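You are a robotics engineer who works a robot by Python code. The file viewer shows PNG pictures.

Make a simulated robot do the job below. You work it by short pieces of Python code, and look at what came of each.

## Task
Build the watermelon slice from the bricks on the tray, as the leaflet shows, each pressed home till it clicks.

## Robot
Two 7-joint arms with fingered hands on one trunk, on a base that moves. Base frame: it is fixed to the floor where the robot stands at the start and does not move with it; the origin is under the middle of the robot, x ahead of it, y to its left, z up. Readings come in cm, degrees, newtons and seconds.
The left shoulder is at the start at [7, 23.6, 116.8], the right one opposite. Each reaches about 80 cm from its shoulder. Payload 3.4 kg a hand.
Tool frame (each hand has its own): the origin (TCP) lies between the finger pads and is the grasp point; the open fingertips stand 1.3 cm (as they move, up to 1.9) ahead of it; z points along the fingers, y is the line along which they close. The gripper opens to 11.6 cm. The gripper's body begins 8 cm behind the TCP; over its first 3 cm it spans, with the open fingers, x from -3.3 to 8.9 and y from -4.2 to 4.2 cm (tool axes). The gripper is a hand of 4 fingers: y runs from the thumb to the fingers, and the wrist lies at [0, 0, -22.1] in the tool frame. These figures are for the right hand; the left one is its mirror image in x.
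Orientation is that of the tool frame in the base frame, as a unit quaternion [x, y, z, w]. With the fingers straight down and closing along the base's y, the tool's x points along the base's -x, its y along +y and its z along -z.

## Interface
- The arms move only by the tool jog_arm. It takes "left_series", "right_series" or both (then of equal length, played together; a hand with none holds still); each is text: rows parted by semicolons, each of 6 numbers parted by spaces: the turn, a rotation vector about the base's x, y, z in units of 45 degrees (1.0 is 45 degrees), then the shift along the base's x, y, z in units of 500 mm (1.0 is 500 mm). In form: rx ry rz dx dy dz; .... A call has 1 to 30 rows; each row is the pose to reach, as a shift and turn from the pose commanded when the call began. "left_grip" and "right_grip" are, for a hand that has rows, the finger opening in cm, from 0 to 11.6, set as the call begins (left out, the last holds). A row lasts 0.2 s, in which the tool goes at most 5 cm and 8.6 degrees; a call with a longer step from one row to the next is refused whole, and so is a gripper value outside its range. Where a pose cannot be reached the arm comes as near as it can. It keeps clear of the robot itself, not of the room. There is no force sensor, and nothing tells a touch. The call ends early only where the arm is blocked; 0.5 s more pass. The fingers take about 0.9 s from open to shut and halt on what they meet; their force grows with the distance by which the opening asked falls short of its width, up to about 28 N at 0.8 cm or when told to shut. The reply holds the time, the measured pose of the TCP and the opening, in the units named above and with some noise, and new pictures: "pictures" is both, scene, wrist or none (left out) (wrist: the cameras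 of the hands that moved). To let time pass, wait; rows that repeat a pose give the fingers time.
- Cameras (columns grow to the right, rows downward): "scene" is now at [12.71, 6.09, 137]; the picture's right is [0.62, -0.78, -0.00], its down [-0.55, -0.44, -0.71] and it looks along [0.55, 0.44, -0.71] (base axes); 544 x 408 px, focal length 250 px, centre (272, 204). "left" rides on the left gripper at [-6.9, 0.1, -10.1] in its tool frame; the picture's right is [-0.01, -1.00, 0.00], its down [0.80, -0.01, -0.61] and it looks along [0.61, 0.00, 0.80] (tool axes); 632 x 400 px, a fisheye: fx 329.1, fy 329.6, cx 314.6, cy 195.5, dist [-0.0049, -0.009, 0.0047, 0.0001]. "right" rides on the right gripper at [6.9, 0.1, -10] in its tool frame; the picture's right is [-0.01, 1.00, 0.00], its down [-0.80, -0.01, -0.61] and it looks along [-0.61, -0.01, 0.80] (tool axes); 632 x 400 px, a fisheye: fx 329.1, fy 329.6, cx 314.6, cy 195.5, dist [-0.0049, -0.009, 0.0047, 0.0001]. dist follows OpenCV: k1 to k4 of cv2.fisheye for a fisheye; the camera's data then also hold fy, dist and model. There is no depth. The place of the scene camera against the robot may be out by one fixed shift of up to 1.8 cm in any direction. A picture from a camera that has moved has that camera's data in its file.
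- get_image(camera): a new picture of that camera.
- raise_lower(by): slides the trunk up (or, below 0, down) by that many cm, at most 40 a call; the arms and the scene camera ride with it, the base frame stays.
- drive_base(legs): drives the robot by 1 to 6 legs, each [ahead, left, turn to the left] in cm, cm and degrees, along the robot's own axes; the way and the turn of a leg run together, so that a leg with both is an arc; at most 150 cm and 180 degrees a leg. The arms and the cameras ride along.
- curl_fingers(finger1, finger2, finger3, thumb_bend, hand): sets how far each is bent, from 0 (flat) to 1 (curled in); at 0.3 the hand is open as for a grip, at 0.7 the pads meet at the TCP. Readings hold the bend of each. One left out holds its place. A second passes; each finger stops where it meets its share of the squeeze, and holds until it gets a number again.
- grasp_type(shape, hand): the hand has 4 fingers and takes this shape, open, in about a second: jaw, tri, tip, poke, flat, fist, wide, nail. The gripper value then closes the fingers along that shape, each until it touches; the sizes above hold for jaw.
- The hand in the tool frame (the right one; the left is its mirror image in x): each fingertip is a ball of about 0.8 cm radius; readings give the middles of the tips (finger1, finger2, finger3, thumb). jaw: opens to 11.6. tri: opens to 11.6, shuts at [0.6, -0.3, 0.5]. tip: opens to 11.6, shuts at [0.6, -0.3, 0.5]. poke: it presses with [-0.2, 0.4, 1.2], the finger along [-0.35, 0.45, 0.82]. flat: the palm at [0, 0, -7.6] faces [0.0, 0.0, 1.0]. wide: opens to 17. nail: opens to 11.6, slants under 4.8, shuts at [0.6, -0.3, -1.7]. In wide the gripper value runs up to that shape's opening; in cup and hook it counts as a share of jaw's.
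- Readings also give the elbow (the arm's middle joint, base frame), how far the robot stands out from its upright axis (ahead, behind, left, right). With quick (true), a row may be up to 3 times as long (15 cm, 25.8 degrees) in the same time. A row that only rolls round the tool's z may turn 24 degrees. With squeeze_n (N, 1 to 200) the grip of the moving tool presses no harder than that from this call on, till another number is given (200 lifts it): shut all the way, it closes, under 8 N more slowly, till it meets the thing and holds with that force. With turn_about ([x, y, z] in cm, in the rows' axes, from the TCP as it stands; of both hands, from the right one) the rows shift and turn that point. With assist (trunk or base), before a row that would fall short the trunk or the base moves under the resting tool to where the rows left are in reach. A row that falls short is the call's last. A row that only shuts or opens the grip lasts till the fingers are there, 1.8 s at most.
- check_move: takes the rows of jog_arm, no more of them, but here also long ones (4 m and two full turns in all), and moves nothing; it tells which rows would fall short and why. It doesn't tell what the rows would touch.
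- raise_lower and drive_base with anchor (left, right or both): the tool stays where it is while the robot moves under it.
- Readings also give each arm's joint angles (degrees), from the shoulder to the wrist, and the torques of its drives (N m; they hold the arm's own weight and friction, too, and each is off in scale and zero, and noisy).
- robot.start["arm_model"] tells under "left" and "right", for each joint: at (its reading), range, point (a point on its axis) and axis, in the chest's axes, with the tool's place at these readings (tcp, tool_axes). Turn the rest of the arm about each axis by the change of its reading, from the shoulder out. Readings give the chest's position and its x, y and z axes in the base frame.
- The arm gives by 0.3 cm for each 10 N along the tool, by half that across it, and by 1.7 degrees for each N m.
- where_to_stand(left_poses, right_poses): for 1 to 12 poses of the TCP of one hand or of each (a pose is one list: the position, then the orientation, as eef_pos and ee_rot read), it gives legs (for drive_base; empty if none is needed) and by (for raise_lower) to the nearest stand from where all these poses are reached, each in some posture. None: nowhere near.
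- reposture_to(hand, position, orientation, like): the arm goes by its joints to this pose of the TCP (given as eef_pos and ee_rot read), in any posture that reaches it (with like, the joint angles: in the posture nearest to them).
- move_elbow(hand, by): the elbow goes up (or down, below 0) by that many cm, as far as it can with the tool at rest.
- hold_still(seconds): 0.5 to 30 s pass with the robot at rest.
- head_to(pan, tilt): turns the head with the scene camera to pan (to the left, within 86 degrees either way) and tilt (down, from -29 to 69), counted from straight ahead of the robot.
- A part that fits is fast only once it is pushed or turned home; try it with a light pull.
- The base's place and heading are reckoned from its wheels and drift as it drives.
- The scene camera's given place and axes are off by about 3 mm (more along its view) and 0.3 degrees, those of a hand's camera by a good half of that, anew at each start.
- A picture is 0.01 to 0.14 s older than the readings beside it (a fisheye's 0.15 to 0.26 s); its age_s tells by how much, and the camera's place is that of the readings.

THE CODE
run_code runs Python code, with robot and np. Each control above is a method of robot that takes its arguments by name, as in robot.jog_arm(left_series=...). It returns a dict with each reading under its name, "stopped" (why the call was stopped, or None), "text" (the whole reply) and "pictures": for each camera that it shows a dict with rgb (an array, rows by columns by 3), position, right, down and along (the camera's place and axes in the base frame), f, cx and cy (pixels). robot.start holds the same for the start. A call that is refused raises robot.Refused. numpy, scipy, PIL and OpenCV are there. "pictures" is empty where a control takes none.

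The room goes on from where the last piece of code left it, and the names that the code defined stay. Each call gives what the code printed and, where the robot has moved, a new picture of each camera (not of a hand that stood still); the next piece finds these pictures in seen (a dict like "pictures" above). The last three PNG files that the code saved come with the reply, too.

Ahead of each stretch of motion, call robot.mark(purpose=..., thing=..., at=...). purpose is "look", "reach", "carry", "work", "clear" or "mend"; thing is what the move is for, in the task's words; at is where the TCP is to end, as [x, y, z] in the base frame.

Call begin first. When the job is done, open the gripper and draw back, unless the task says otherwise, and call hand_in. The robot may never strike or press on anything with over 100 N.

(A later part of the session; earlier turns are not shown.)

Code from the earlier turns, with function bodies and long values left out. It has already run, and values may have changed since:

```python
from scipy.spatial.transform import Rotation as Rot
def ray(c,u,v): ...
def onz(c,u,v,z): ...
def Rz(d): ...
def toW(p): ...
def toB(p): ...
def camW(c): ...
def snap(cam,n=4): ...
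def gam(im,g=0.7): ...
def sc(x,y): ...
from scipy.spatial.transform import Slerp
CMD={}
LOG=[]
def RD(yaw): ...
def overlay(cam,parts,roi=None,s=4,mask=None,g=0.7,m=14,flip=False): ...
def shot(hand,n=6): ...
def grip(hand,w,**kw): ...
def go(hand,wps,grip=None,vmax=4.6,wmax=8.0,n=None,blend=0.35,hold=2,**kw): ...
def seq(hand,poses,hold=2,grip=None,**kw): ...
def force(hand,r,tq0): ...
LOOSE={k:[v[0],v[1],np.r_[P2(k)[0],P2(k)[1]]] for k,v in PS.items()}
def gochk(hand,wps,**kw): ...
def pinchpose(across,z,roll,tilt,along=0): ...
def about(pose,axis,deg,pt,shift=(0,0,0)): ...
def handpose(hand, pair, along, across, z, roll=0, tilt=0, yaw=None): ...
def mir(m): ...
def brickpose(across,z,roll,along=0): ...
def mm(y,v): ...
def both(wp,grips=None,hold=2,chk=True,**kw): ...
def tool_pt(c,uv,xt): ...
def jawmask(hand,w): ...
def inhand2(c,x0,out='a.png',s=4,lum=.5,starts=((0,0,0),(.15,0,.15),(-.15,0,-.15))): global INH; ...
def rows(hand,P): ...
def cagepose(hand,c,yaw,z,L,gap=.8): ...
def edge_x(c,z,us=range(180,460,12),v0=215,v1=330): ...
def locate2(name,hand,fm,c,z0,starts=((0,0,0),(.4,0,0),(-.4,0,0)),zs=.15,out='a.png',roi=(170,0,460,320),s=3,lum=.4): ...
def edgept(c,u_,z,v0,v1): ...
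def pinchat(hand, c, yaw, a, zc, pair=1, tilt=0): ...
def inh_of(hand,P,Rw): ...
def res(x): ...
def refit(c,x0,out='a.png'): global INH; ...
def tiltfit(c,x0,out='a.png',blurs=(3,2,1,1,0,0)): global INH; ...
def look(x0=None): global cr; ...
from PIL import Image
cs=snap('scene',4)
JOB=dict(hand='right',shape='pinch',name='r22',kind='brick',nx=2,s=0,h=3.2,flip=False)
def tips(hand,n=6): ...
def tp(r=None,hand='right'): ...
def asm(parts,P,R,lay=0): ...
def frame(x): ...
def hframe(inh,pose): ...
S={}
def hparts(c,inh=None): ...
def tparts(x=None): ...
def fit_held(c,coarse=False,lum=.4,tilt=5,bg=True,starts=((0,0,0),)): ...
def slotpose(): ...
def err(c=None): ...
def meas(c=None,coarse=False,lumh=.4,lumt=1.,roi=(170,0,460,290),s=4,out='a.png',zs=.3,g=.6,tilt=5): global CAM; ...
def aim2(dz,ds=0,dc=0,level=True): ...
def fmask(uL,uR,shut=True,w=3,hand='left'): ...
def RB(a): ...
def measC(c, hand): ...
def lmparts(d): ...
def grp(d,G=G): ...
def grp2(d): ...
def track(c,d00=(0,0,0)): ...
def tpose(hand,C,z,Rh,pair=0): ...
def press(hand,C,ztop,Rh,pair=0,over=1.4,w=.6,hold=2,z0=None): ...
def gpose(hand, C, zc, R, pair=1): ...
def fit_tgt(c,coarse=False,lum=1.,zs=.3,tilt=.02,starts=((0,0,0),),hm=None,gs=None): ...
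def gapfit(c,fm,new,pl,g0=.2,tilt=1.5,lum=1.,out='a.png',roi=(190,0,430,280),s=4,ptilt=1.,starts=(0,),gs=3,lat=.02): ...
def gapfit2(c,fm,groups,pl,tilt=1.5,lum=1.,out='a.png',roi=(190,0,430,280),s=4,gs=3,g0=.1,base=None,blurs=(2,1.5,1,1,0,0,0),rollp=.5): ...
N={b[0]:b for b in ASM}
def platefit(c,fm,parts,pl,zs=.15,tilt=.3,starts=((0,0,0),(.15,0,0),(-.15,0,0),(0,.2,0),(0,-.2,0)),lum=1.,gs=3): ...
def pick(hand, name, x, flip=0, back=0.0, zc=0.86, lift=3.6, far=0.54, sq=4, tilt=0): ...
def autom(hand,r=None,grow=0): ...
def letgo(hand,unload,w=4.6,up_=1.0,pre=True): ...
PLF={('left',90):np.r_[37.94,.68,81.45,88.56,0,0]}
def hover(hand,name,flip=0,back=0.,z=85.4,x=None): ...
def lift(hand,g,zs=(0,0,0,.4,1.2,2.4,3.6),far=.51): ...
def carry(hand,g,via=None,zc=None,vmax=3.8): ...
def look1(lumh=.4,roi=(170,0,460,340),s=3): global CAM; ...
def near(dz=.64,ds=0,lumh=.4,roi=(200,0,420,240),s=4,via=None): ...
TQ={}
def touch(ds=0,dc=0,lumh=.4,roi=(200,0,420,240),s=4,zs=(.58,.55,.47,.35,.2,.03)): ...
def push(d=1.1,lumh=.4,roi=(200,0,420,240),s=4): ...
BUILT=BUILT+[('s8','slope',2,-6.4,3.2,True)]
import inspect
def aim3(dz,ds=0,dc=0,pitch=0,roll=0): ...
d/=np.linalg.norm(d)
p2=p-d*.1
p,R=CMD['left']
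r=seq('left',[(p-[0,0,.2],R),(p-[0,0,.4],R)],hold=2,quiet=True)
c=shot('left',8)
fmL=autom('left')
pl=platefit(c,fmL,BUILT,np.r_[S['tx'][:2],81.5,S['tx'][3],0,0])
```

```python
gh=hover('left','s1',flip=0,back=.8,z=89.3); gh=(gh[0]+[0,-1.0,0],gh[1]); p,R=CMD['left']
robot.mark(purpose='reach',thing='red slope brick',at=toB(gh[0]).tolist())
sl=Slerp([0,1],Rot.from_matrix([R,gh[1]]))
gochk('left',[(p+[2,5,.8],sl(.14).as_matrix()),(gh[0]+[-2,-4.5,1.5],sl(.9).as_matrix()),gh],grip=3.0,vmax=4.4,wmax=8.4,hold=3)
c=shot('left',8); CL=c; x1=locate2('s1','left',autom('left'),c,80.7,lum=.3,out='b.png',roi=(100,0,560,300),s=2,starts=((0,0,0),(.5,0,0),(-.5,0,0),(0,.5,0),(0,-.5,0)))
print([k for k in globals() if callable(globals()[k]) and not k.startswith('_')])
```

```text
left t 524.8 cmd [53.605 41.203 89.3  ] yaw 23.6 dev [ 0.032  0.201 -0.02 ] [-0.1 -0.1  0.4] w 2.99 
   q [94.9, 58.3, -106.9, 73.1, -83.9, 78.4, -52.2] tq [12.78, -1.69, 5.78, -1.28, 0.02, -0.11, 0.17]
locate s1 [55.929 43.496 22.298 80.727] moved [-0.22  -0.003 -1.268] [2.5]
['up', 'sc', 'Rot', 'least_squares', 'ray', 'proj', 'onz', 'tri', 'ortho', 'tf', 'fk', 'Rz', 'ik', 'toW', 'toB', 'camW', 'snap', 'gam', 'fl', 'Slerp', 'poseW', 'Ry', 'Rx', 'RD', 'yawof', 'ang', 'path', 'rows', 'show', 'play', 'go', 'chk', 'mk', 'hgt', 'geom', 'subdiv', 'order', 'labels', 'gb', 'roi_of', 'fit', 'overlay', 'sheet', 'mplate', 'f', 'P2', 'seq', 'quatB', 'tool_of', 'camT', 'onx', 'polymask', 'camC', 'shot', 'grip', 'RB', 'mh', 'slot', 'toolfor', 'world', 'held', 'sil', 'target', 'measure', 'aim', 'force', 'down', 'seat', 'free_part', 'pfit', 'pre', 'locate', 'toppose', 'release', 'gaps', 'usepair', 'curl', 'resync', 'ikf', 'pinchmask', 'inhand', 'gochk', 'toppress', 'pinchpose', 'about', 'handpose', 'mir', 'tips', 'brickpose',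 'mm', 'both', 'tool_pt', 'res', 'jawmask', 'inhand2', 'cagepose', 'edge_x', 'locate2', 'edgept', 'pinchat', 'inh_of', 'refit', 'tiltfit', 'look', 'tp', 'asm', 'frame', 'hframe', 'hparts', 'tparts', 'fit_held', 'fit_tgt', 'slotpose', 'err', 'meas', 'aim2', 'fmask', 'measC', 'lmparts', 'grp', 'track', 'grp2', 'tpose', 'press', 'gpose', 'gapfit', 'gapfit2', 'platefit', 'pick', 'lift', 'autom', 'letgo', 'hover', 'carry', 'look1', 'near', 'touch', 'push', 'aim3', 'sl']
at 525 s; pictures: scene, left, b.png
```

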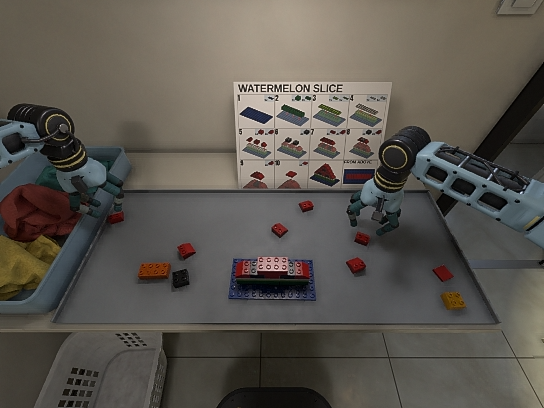

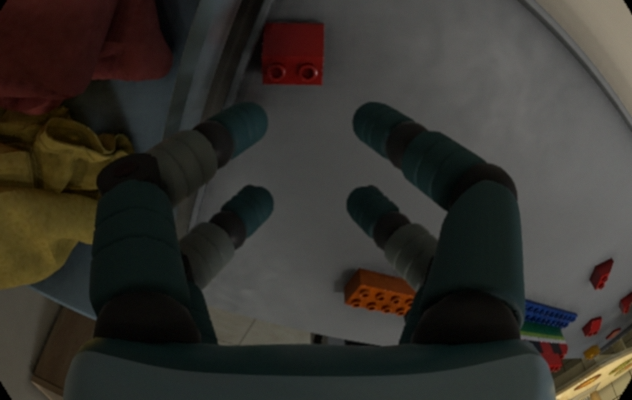

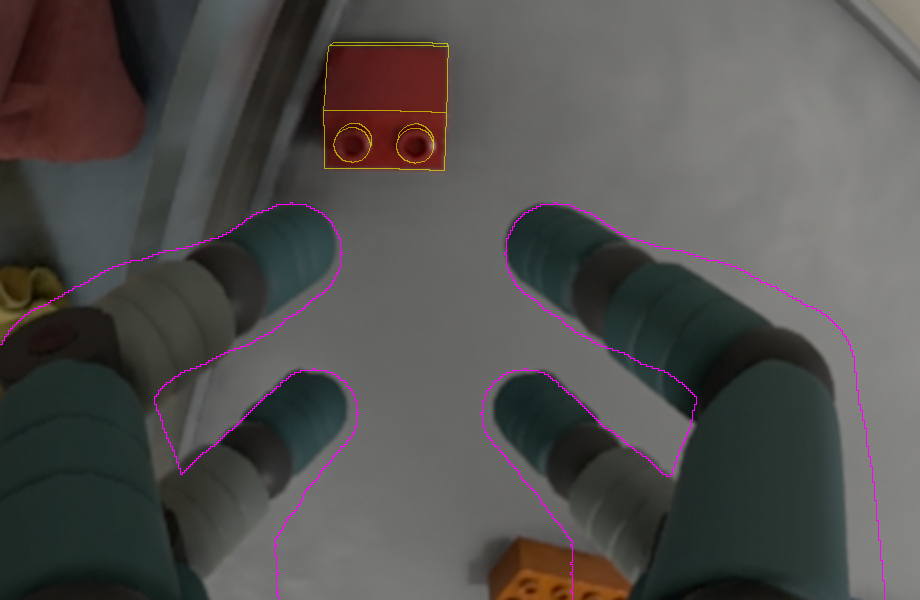

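```python
c=CL; print(c['position'])
im=Image.fromarray(gam(c['rgb'],.6) if True else c['rgb']).crop((60,0,340,260)).resize((1120,1040),Image.BICUBIC); im.save('a.png')
cs=camW(snap('scene',8)); print(cs['position'])
Image.fromarray(gam(cs['rgb'],.6)).crop((40,130,160,330)).resize((720,1200),Image.BICUBIC).save('b.png')
```

```text
[59.905 44.017 99.43 ]
[-11.378 -30.985 136.01 ]
at 525 s; pictures: a.png, b.png
```

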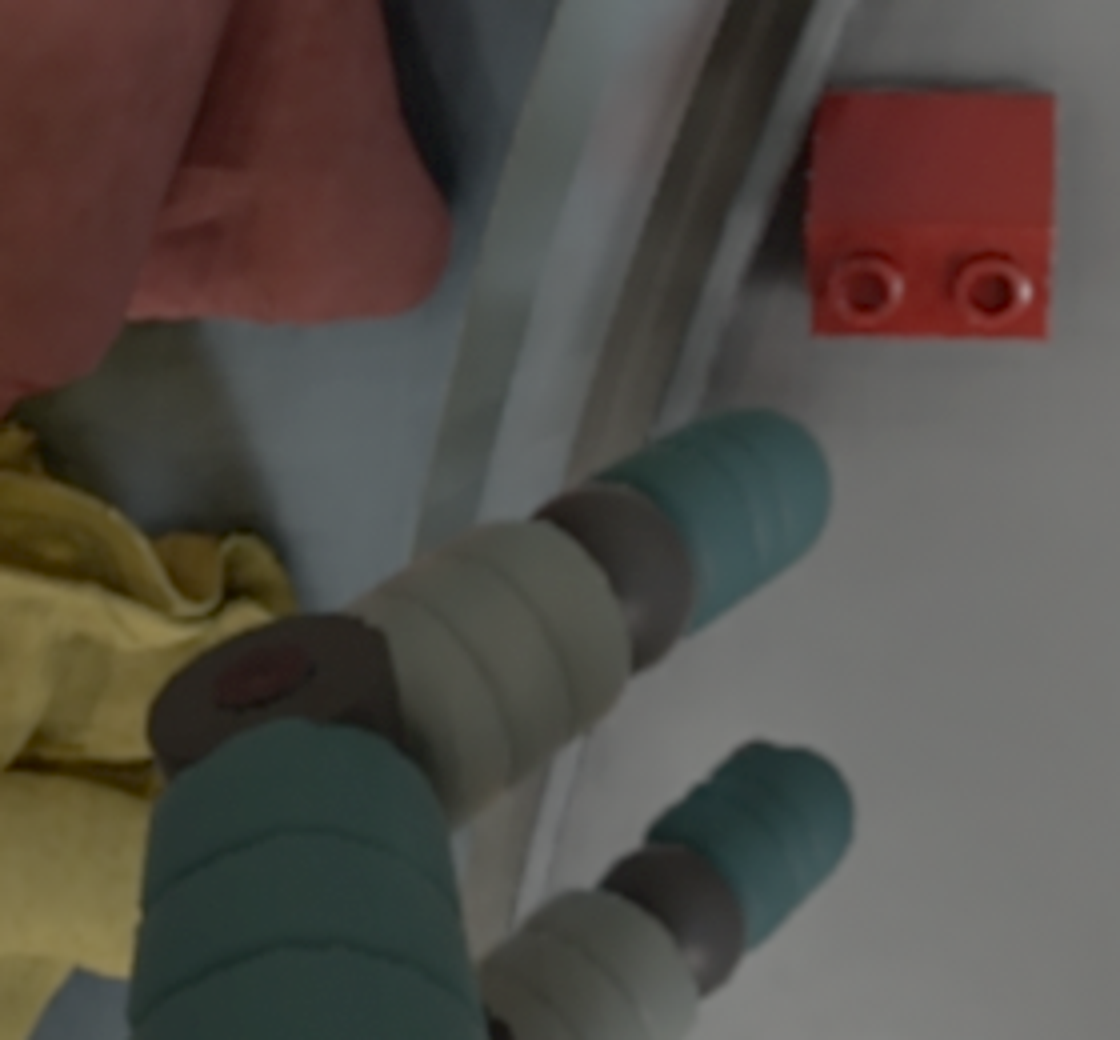

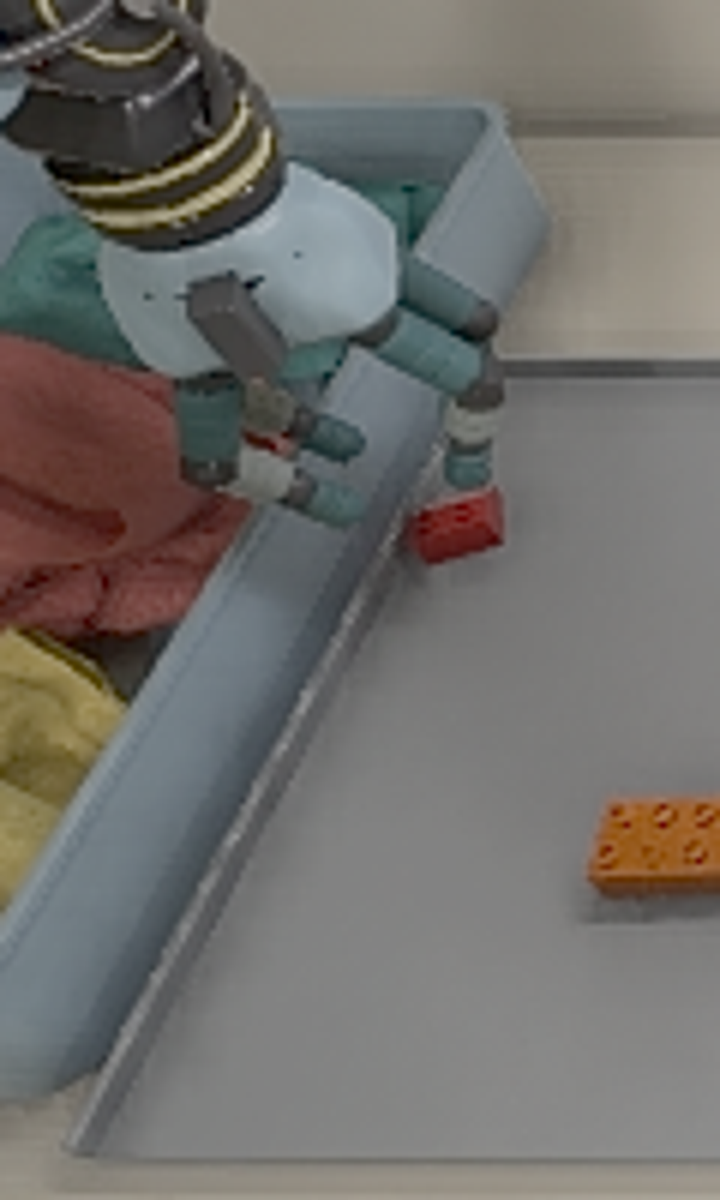

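```python
c=CL; p,R=c['tool']
for nm,(u,v) in dict(kn_out=(97.5,179),kn_c=(130,178),mid=(215,143),tip=(247,122)).items():
    d=ray(c,u,v)@R; o=(c['position']-p)@R; t=(-1.9-o[0])/d[0]; print(nm,o+d*t)
for nm,(u,v) in dict(tub_in=(177.5,75),tub_out=(192.5,82.5),tub_bot=(215,75),rim_out=(235,75),rim_in=(243.7,75)).items():
    print(nm,[onz(c,np.array(u),np.array(v),z)[:2].round(2).tolist() for z in (80.0,80.7,81.7,85,87,89)])
print(cs['position'], sc.__doc__)
raw=robot.get_image(camera='scene')['pictures']['scene']; print(raw['position'],toW(np.array(raw['position'])))
cs=snap('scene',4); print(cs['position'])
for nm,(u,v) in dict(tub_out=(40+165/6,130+700/6),tub_in=(40+140/6,130+690/6),rim_top=(40+300/6,130+710/6),rim_bot=(40+322/6,130+715/6)).items():
    print(nm,[onz(cs,np.array(u),np.array(v),z)[:2].round(2).tolist() for z in (80.7,81.7,85,87,89)])
```

```text
kn_out [-1.9    6.904 -2.794]
kn_c [-1.9    5.602 -2.768]
mid [-1.9    3.319 -0.747]
tip [-1.9    2.51   0.859]
tub_in [[51.58, 49.82], [51.88, 49.61], [52.31, 49.31], [53.73, 48.32], [54.58, 47.73], [55.44, 47.13]]
tub_out [[51.42, 48.69], [51.73, 48.53], [52.16, 48.28], [53.6, 47.49], [54.48, 47.01], [55.35, 46.53]]
tub_bot [[52.4, 47.41], [52.67, 47.29], [53.06, 47.11], [54.33, 46.54], [55.11, 46.19], [55.88, 45.84]]
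rim_out [[52.84, 46.2], [53.1, 46.12], [53.46, 46.01], [54.66, 45.64], [55.39, 45.42], [56.12, 45.19]]
rim_in [[53.04, 45.69], [53.29, 45.63], [53.64, 45.54], [54.81, 45.26], [55.51, 45.09], [56.22, 44.91]]
[-11.378 -30.985 136.01 ] None
[ 29.64  37.44 136.01] [ 14.183   0.199 136.01 ]
[ 14.183   0.199 136.01 ]
tub_out [[46.38, 51.72], [45.8, 50.79], [43.88, 47.71], [42.71, 45.85], [41.55, 43.99]]
tub_in [[46.86, 53.03], [46.27, 52.07], [44.32, 48.92], [43.14, 47.01], [41.96, 45.1]]
rim_top [[45.91, 45.83], [45.33, 45.0], [43.44, 42.28], [42.29, 40.63], [41.15, 38.98]]
rim_bot [[45.67, 44.8], [45.1, 44.0], [43.22, 41.33], [42.09, 39.72], [40.95, 38.11]]
at 525 s; pictures: none, as the robot has not moved
```

```python
Rc=RD(105); C=x1[:2]-Rz(x1[2])[:2,1]*.35
gc=gpose('left',C,x1[3]+.9,Rc); p,R=CMD['left']
robot.mark(purpose='reach',thing='red slope brick',at=toB(gc[0]).tolist())
gochk('left',[(np.r_[gc[0][:2],87.6],Rc)],grip=4.6,vmax=2,wmax=8.4,hold=1,quiet=True)
c=shot('left',8); x1=locate2('s1','left',autom('left'),c,80.7,lum=.3,out='b.png',roi=(100,0,560,300),s=2,starts=((0,0,0),(.5,0,0),(-.5,0,0),(0,.5,0),(0,-.5,0)))
```

```text
locate s1 [55.528 43.548 22.624 80.688] moved [-0.401  0.052  0.327] [2.3]
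at 528 s; pictures: scene, left, b.png
```

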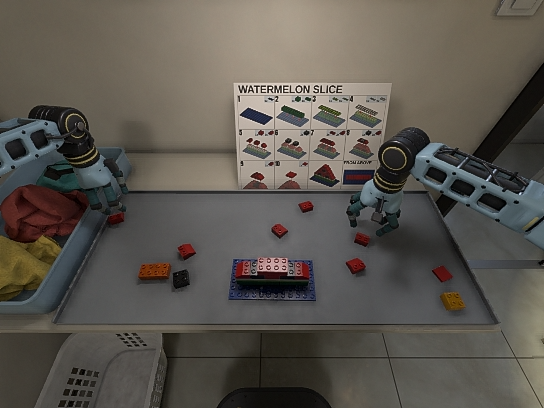

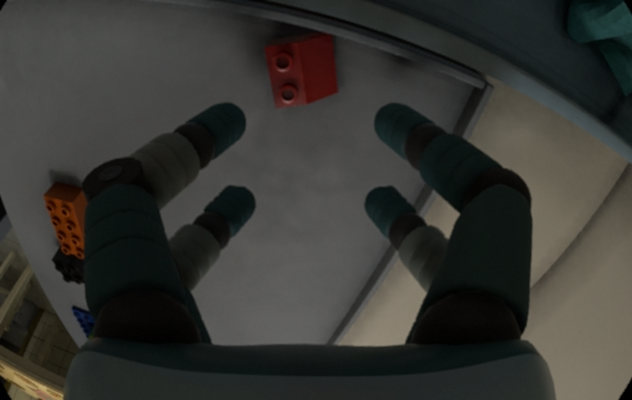

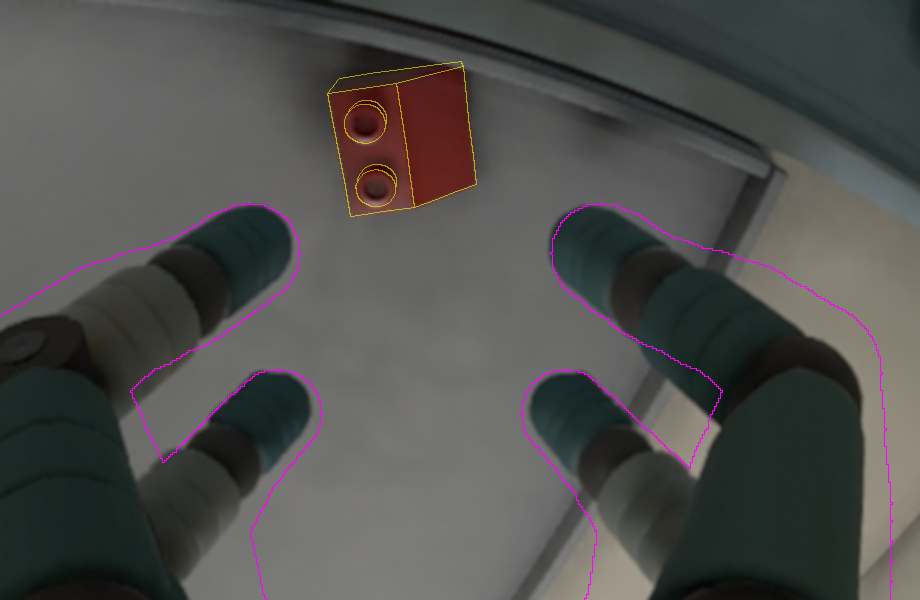

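```python
Rc=RD(107); C=x1[:2]-Rz(x1[2])[:2,1]*.3
gc=gpose('left',C,x1[3]+.92,Rc)
go('left',[(np.r_[gc[0][:2],84.6],Rc),gc],vmax=1.8,hold=1,quiet=True)
TQ['left']=np.array(LOG[-1]['left_joint torques'])
r=grip('left',2.4,squeeze_n=3,quiet=True); tp(hand='left'); print(force('left',r,TQ['left']))
robot.mark(purpose='work',thing='red slope brick',at=toB(gc[0]+[0,-6,0]).tolist())
r=seq('left',[(gc[0]+[0,-y,0],Rc) for y in (.3,1.0,2.2,3.6,4.9,5.7,6)],hold=2,quiet=True); tp(hand='left'); print(force('left',r,TQ['left']))
LOOSE['s1'][2]=x1[:3]+[0,-6,0]
c=shot('left',8); x1=locate2('s1','left',autom('left'),c,80.7,lum=.3,out='b.png',roi=(100,0,560,300),s=2,starts=((0,0,0),(.5,0,0),(-.5,0,0),(0,.5,0),(0,-.5,0)))
```

```text
tips y [ 2.45  2.31 -2.37 -2.38] z [0.46 0.37 0.35 0.47] near gap 3.23 far gap 3.08 [0.59, 0.6, 0.6, 0.58]
(array([ 1.084, -0.623, -2.215]), np.float64(-1.3533940844828078))
   tips y [ 2.22  1.83 -1.81 -2.25] z [0.41 0.38 0.4  0.45] near gap 2.87 far gap 2.04 [0.61, 0.64, 0.64, 0.6]
(array([ 0.8  ,  3.054, -0.247]), np.float64(-0.011253342394125232))
locate s1 [55.554 37.577 23.551 80.686] moved [0.026 0.03  0.926] [2.6]
at 532 s; pictures: scene, left, b.png
```

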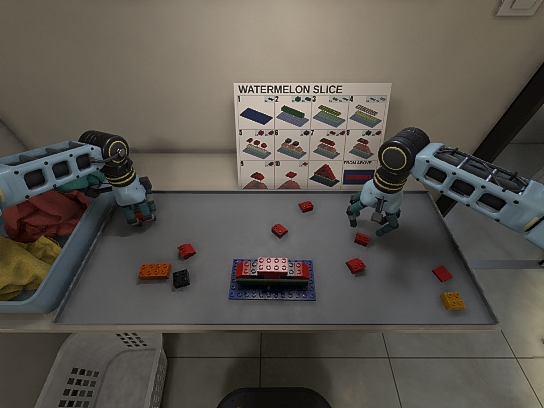

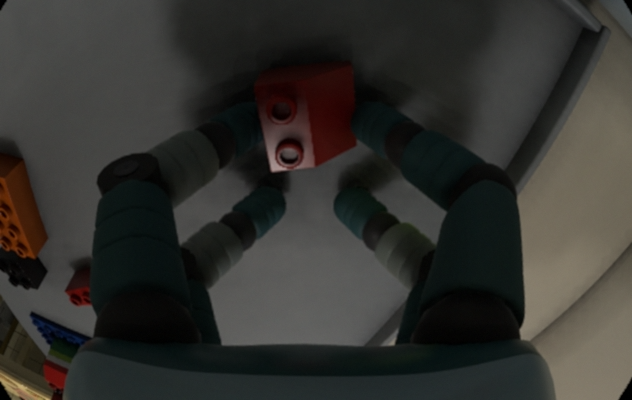

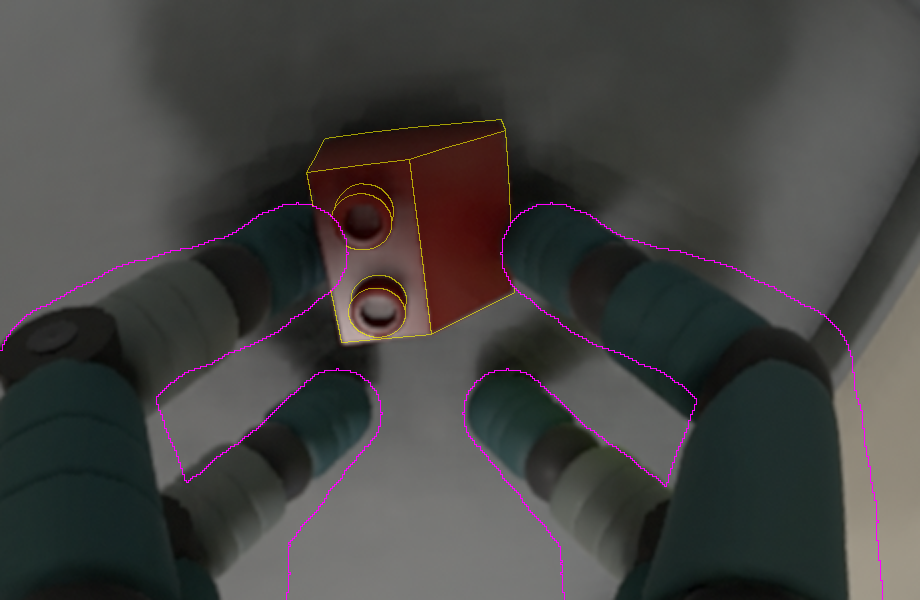

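```python
p,R=CMD['left']
robot.mark(purpose='reach',thing='red slope brick',at=toB(np.r_[x1[:2],82]).tolist())
r=seq('left',[(p+[0,0,z],R) for z in (.02,.05,.15,.6,1.5)],hold=0,grip=4.6,squeeze_n=200,quiet=True); tp(hand='left')
gh=hover('left','s1',flip=0,back=.25,z=85.3)
C=x1[:2]
gochk('left',[(p+[0,0,3.1],RD(103)),(gpose('left',C,85.0,RD(65))),gh],vmax=2,wmax=8.4,hold=2)
c=shot('left',8); x1=locate2('s1','left',autom('left'),c,80.7,lum=.3,out='b.png',starts=((0,0,0),(.5,0,0),(-.5,0,0),(0,.5,0),(0,-.5,0)))
c=shot('right',8); x6=locate2('s6','right',autom('right'),c,81.15,lum=.3,out='a.png',starts=((0,0,0),(-.5,.25,0),(-.9,.4,0)))
```

```text
tips y [ 3.27  3.07 -3.03 -3.1 ] z [0.51 0.47 0.54 0.55] near gap 4.77 far gap 4.50 [0.54, 0.54, 0.54, 0.54]
left t 537.3 cmd [53.513 36.503 85.3  ] yaw 23.6 dev [0.126 0.033 0.05 ] [-0.   0.2  0. ] w 4.6 
   q [90.7, 54.4, -107.6, 76.4, -85.4, 73.5, -45.1] tq [12.48, -0.87, 5.9, -1.38, 0.1, -0.07, 0.12]
locate s1 [55.996 37.786 23.181 80.822] moved [ 0.442  0.208 -0.37 ] [2.4]
locate s6 [ 48.657 -22.361 -26.393  81.112] moved [-0.3    0.103 -0.807] [2.0]
at 537 s; pictures: scene, left, b.png, a.png
```

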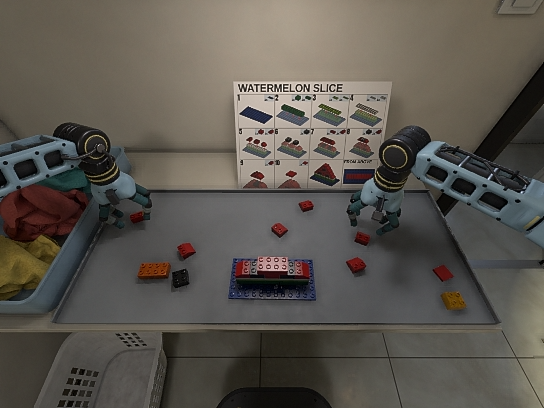

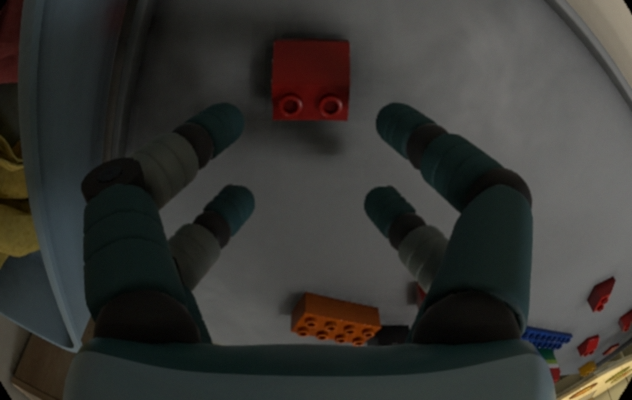

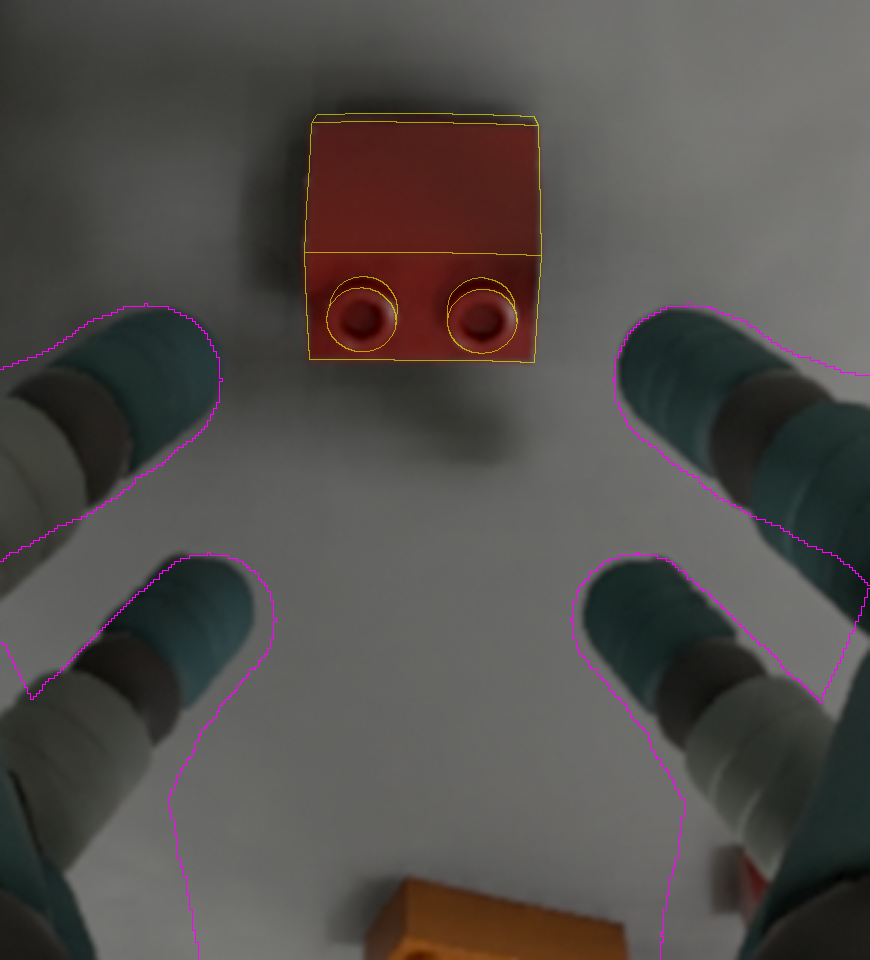

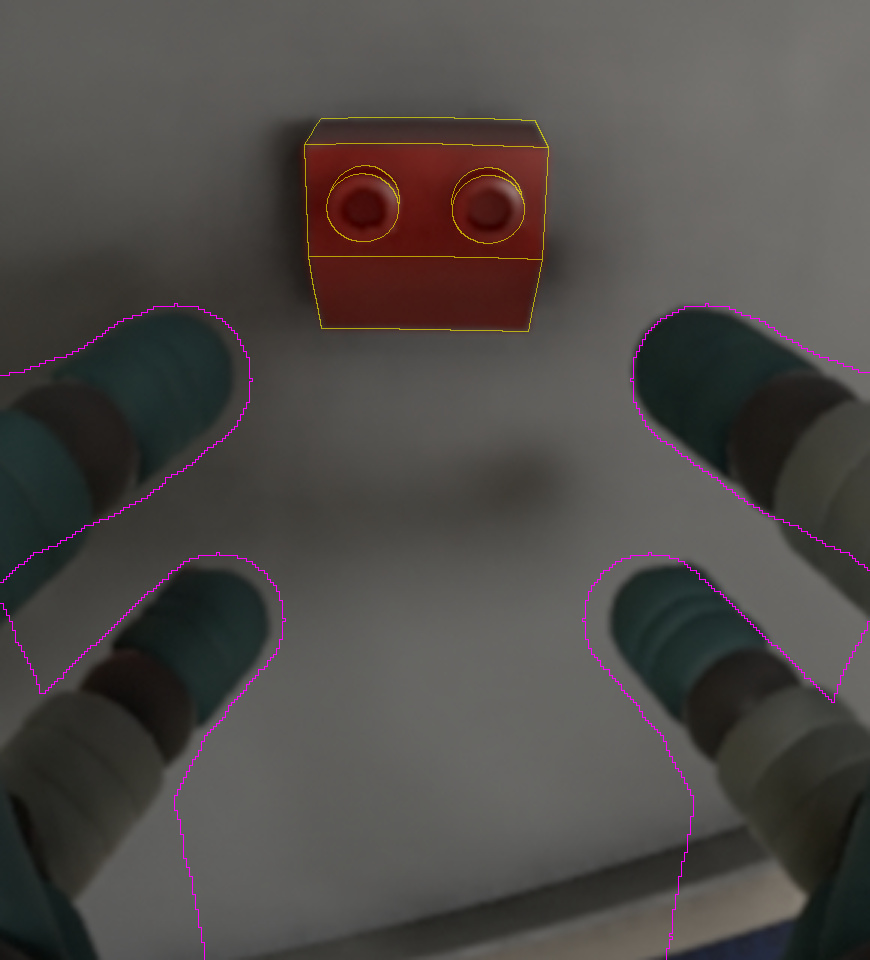

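```python
def take(hand,name,x,flip,slot,kind='slope',inh=None,far=.47,lum=.4):
    robot.mark(purpose='reach',thing=THING[kind],at=toB(np.r_[x[:2],82]).tolist())
    g=pick(hand,name,x,flip=flip,back=.25 if kind=='slope' else 0)
    sg=-1 if hand=='left' else 1
    # held frame: local +x toward the camera (left) or away from it (right)
    hf=(flip==180) if hand=='left' else (flip==0)
    off=2.05+(0 if kind!='slope' else (.25 if flip==0 else -.25))
    S.clear(); S.update(hand=hand,held=[(name,kind,2,0,0,hf if kind=='slope' else False)],inh=np.array([sg*off,.2,1.35,0,0,0.]),tp='model',tx=np.array(PLF[hand,90],float),slot=(slot[0],slot[1],hand=='right')); JOB['hand']=hand
    robot.mark(purpose='carry',thing=THING[kind],at=toB(aim2(0,level=False)[0]).tolist())
    lift(hand,g,far=far)
    c=shot(hand,8); S['fm']=autom(hand); f=fit_held(c,True,bg=False,lum=lum,starts=((0,0,0),(sg*.25,0,0))); print(f['x'],f['rms'])
    Image.fromarray(overlay(c,hparts(c),roi=(170,0,460,290),s=2,mask=S['fm'],g=.6)).save('b.png'); return f
THING={'slope':'red slope brick','brick':'black 2x2 brick','tile':'red tile'}
f=take('left','s1',x1,0,(4.8,5.12))
assert f['rms'][0]<4.5
gg=aim2(1.4,.5,level=False); print(gg[0],CMD['left'][0])
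carry('left',gg,zc=gg[0][2]+2.4)
look1()
```

```text
tips y [ 2.37  2.12 -1.88 -2.03] z [0.47 0.46 0.53 0.6 ] near gap 2.80 far gap 2.40 [0.59, 0.61, 0.63, 0.62]
   tips y [ 2.28  0.54 -0.36 -1.8 ] z [0.38 0.36 0.39 0.31] near gap 2.48 far gap -0.70 [0.6, 0.71, 0.72, 0.61]
   tips y [ 2.12  3.15 -2.84 -1.97] z [0.4  0.54 0.65 0.31] near gap 2.49 far gap 4.39 [0.61, 0.54, 0.56, 0.61]
[-2.302  0.298  2.076  0.757 -0.117  0.723] [3.1]
[38.292  3.873 90.054] [53.948 36.724 85.782]
left t 546.7 cmd [38.292  3.873 90.054] yaw 87.9 dev [0.102 0.089 0.106] [-0.2 -0.1  0.1] w 2.56 
   q [97.4, 26.2, -105.6, 113.0, -89.6, 75.6, 83.9] tq [11.62, 0.23, 5.77, -0.71, 0.0, -0.09, 0.09]
   tips y [ 2.12  3.15 -2.84 -1.97] z [0.4  0.54 0.65 0.31] near gap 2.49 far gap 4.39 [0.61, 0.54, 0.56, 0.61]
target [37.999  0.931 81.319 88.743] [6.5] sd [0.003 0.007 0.009 0.033] | in hand [-2.303  0.294  1.986  1.157  1.41   0.507] [2.5] sd [0.006 0.006 0.013 0.253 0.21  0.155]
  ERR along 0.459 across 0.008 height 1.615 | roll 0.39 pitch 1.60 yaw -0.33
at 547 s; pictures: scene, left, b.png, a.png
```

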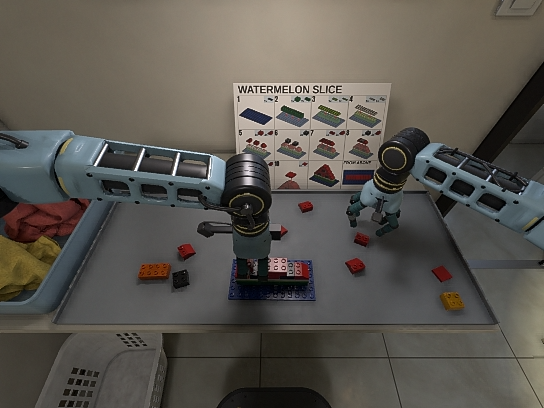

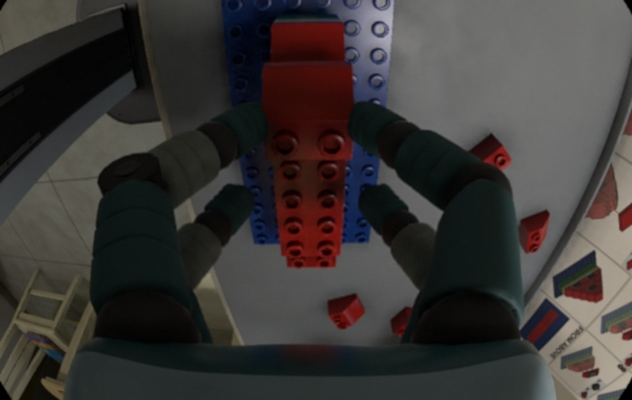

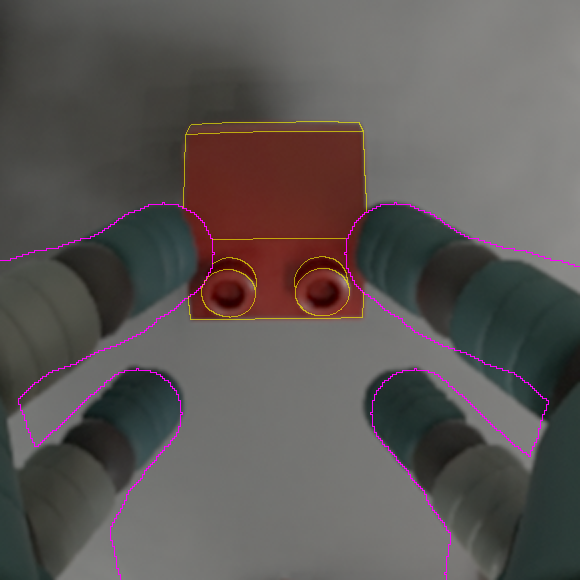

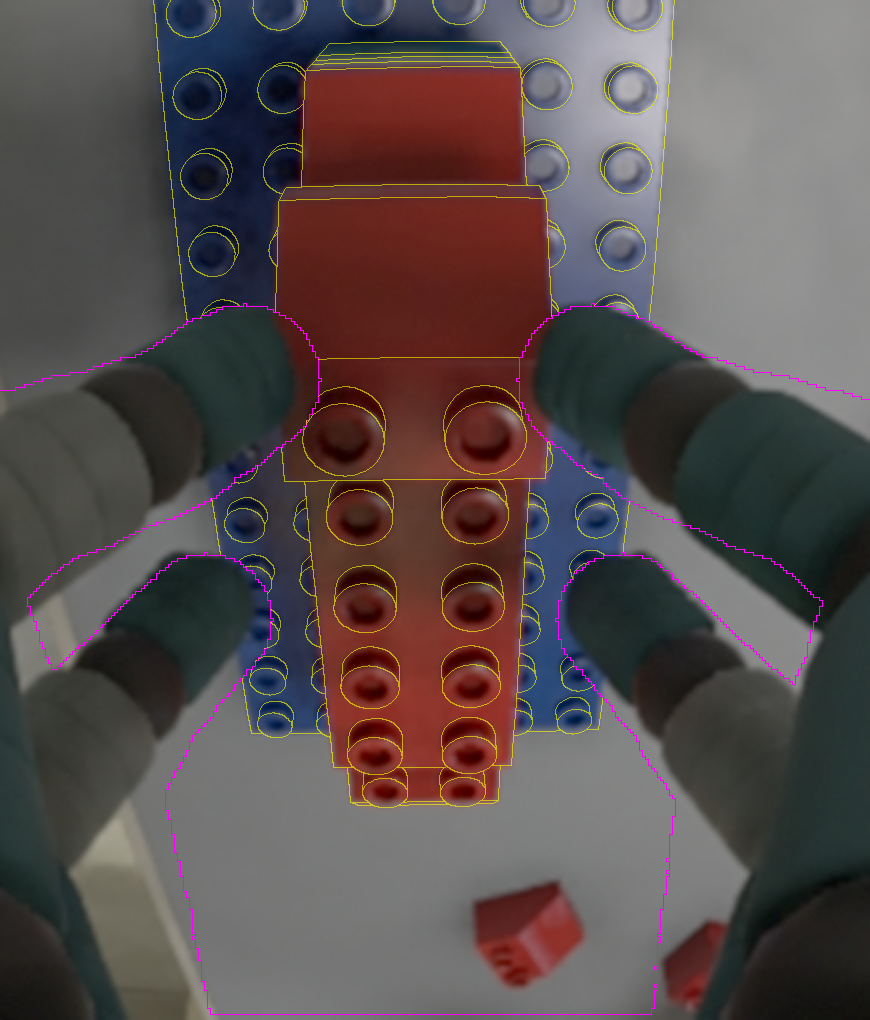

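```python
near(.64,ds=.02,via=.15)
```

```text
target [38.     0.748 81.363 88.577] [7.3] sd [0.003 0.005 0.007 0.029] | in hand [-2.342  0.275  2.051  0.41  -0.914  0.988] [2.5] sd [0.01  0.007 0.016 0.251 0.359 0.174]
  ERR along 0.241 across -0.004 height 0.535 | roll -0.73 pitch -2.35 yaw 0.66
at 548 s; pictures: scene, left, a.png
```

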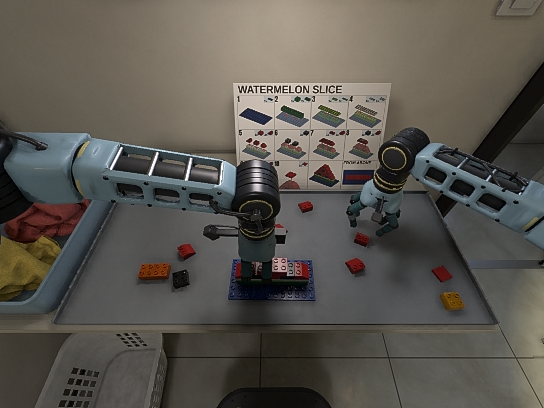

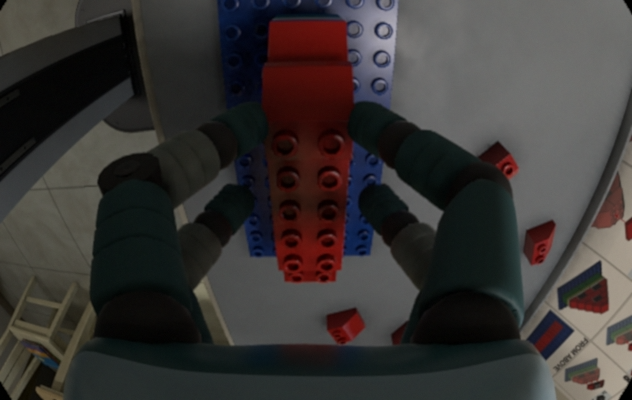

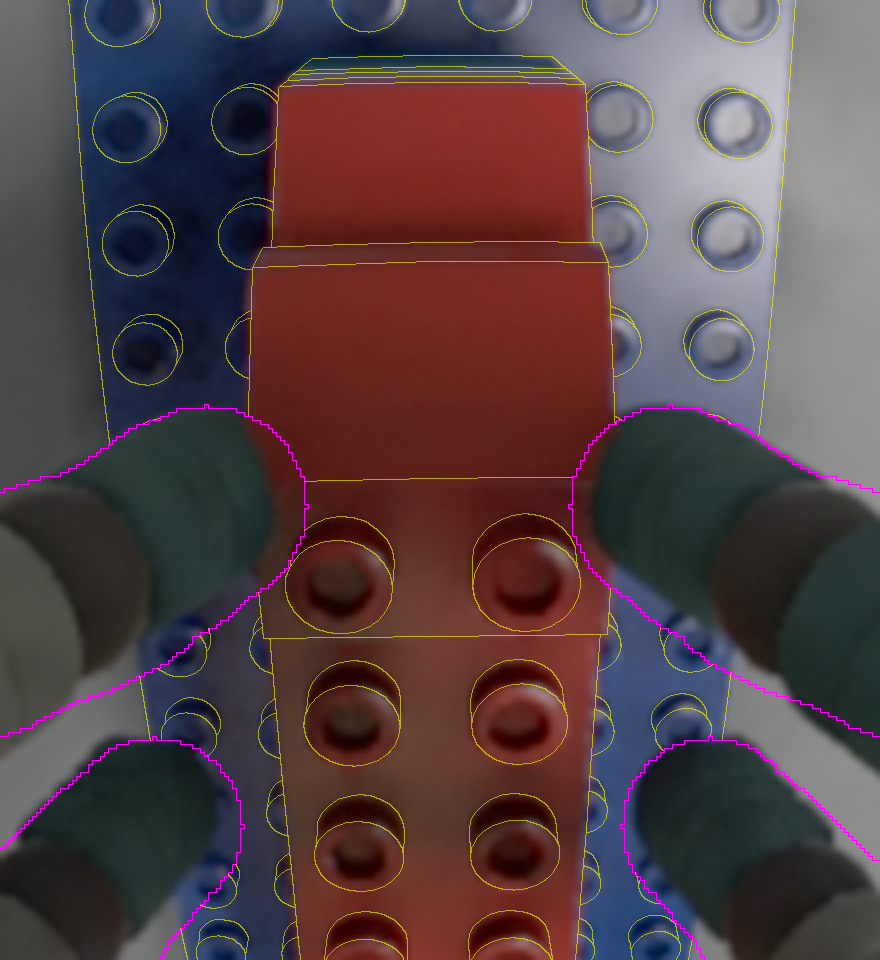

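```python
S['inh']=np.array([-2.32,.285,2.04,.75,0.,.7]); err()
seq('left',[aim3(.6,.07),aim3(.6,0.)],hold=4,quiet=True)
inh0=S['inh'].copy()
meas(shot('left',8),roi=(200,0,420,240),zs=.2)
```

```text
ERR along 0.219 across 0.007 height 0.545 | roll -0.38 pitch -1.44 yaw 0.37
target [37.988  0.778 81.348 88.793] [6.4] sd [0.003 0.006 0.008 0.029] | in hand [-2.284  0.296  2.013  1.271  1.502  0.538] [2.4] sd [0.009 0.008 0.014 0.266 0.263 0.138]
  ERR along -0.064 across -0.013 height 0.642 | roll 0.48 pitch 1.50 yaw -0.39
at 550 s; pictures: scene, a.png
```

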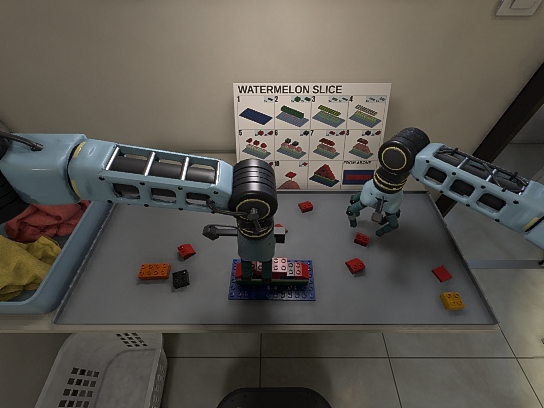

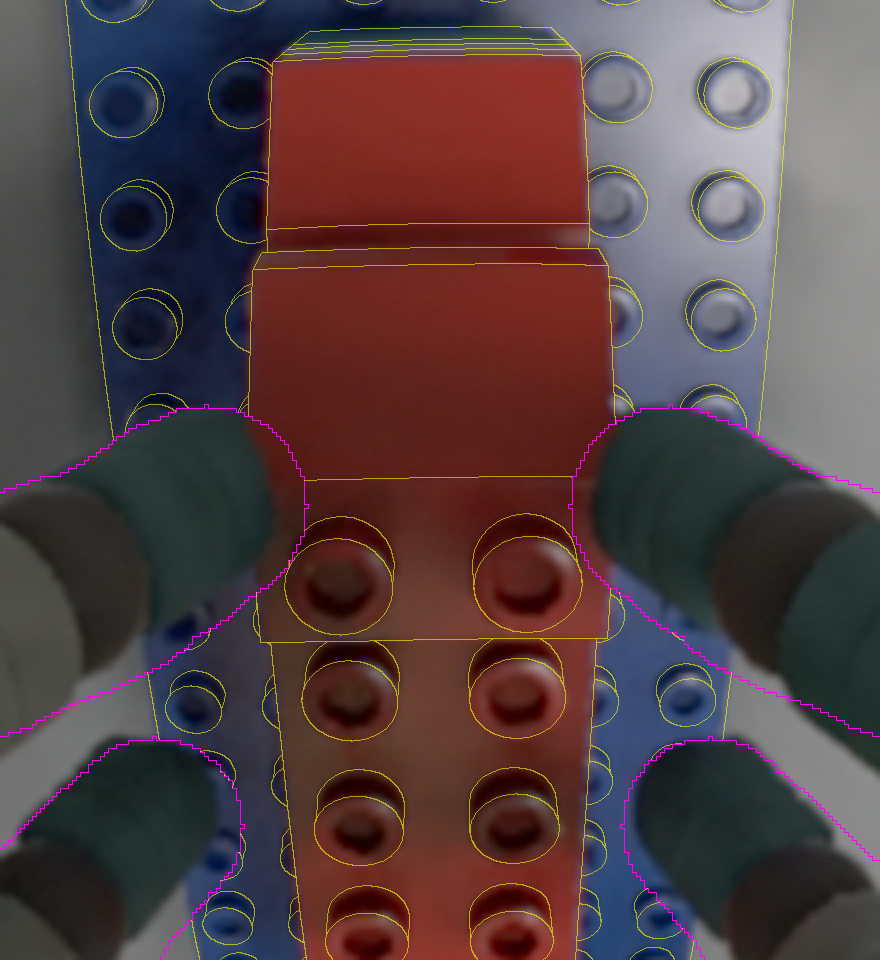

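```python
S['inh']=inh0*.6+S['inh']*.4; err()
robot.mark(purpose='work',thing='red slope brick',at=toB(aim2(0,level=False)[0]).tolist())
touch(ds=-.02)
```

```text
ERR along -0.042 across -0.021 height 0.626 | roll 0.16 pitch 0.60 yaw -0.28
force (array([-0.246, -0.487,  5.949]), np.float64(5.993853611680408))
target [37.996  0.799 81.143 88.527] [6.7] sd [0.003 0.005 0.007 0.027] | in hand [-2.332  0.264  1.98   0.245 -0.033  0.813] [2.2] sd [0.007 0.007 0.014 0.246 0.291 0.17 ]
  ERR along -0.018 across 0.003 height 0.286 | roll -0.69 pitch -0.65 yaw 0.44
at 552 s; pictures: scene, left, a.png
```

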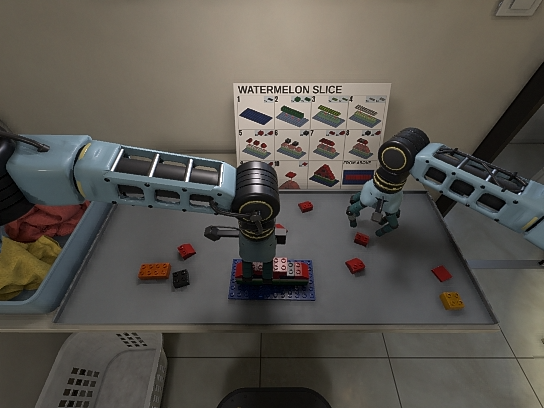

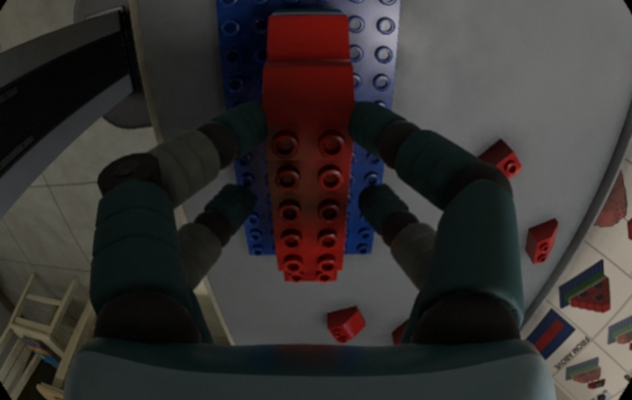

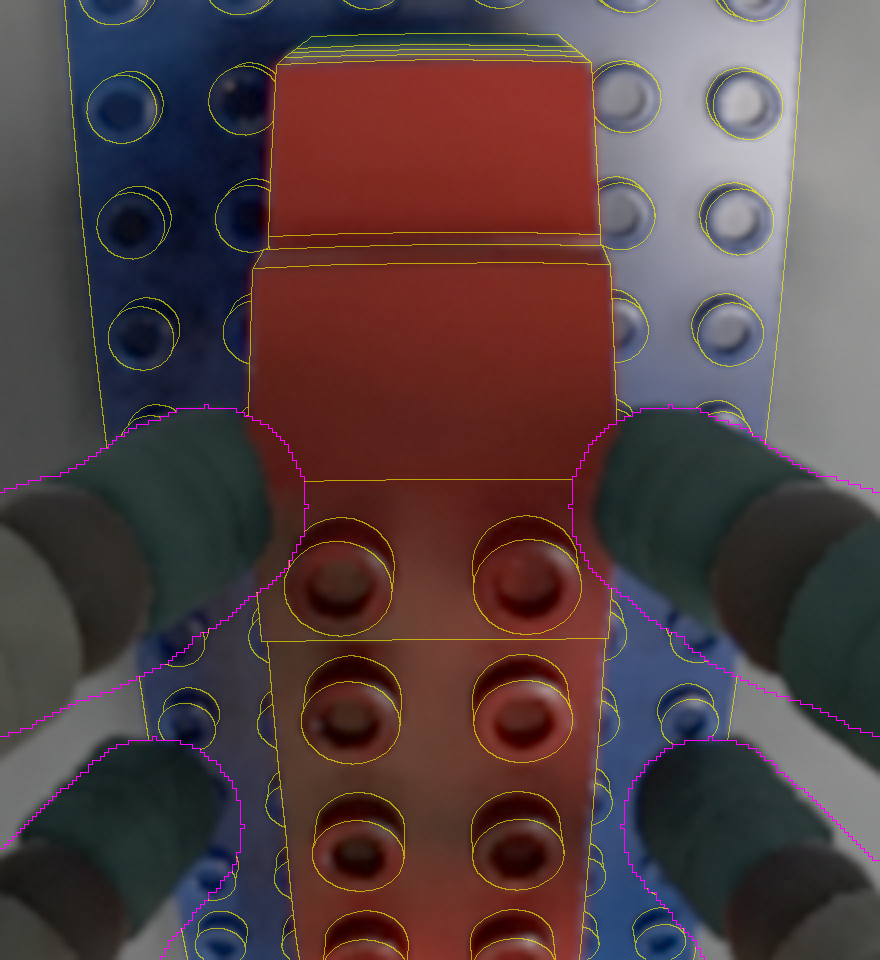

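```python
push(1.2)
```

```text
tips y [ 2.01  3.15 -2.84 -1.97] z [0.27 0.54 0.65 0.31] near gap 2.38 far gap 4.39 [0.62, 0.54, 0.56, 0.61]
force (array([-1.853,  4.151, 26.654]), np.float64(23.65599079915272))
target [38.034  0.768 80.439 88.618] [6.9] sd [0.003 0.005 0.007 0.028] | in hand [-2.281  0.239  1.82   1.906  2.392  0.576] [2.2] sd [0.007 0.008 0.014 0.263 0.248 0.176]
  ERR along -0.046 across 0.013 height -0.044 | roll 0.95 pitch 1.69 yaw 0.11
at 553 s; pictures: scene, left, a.png
```

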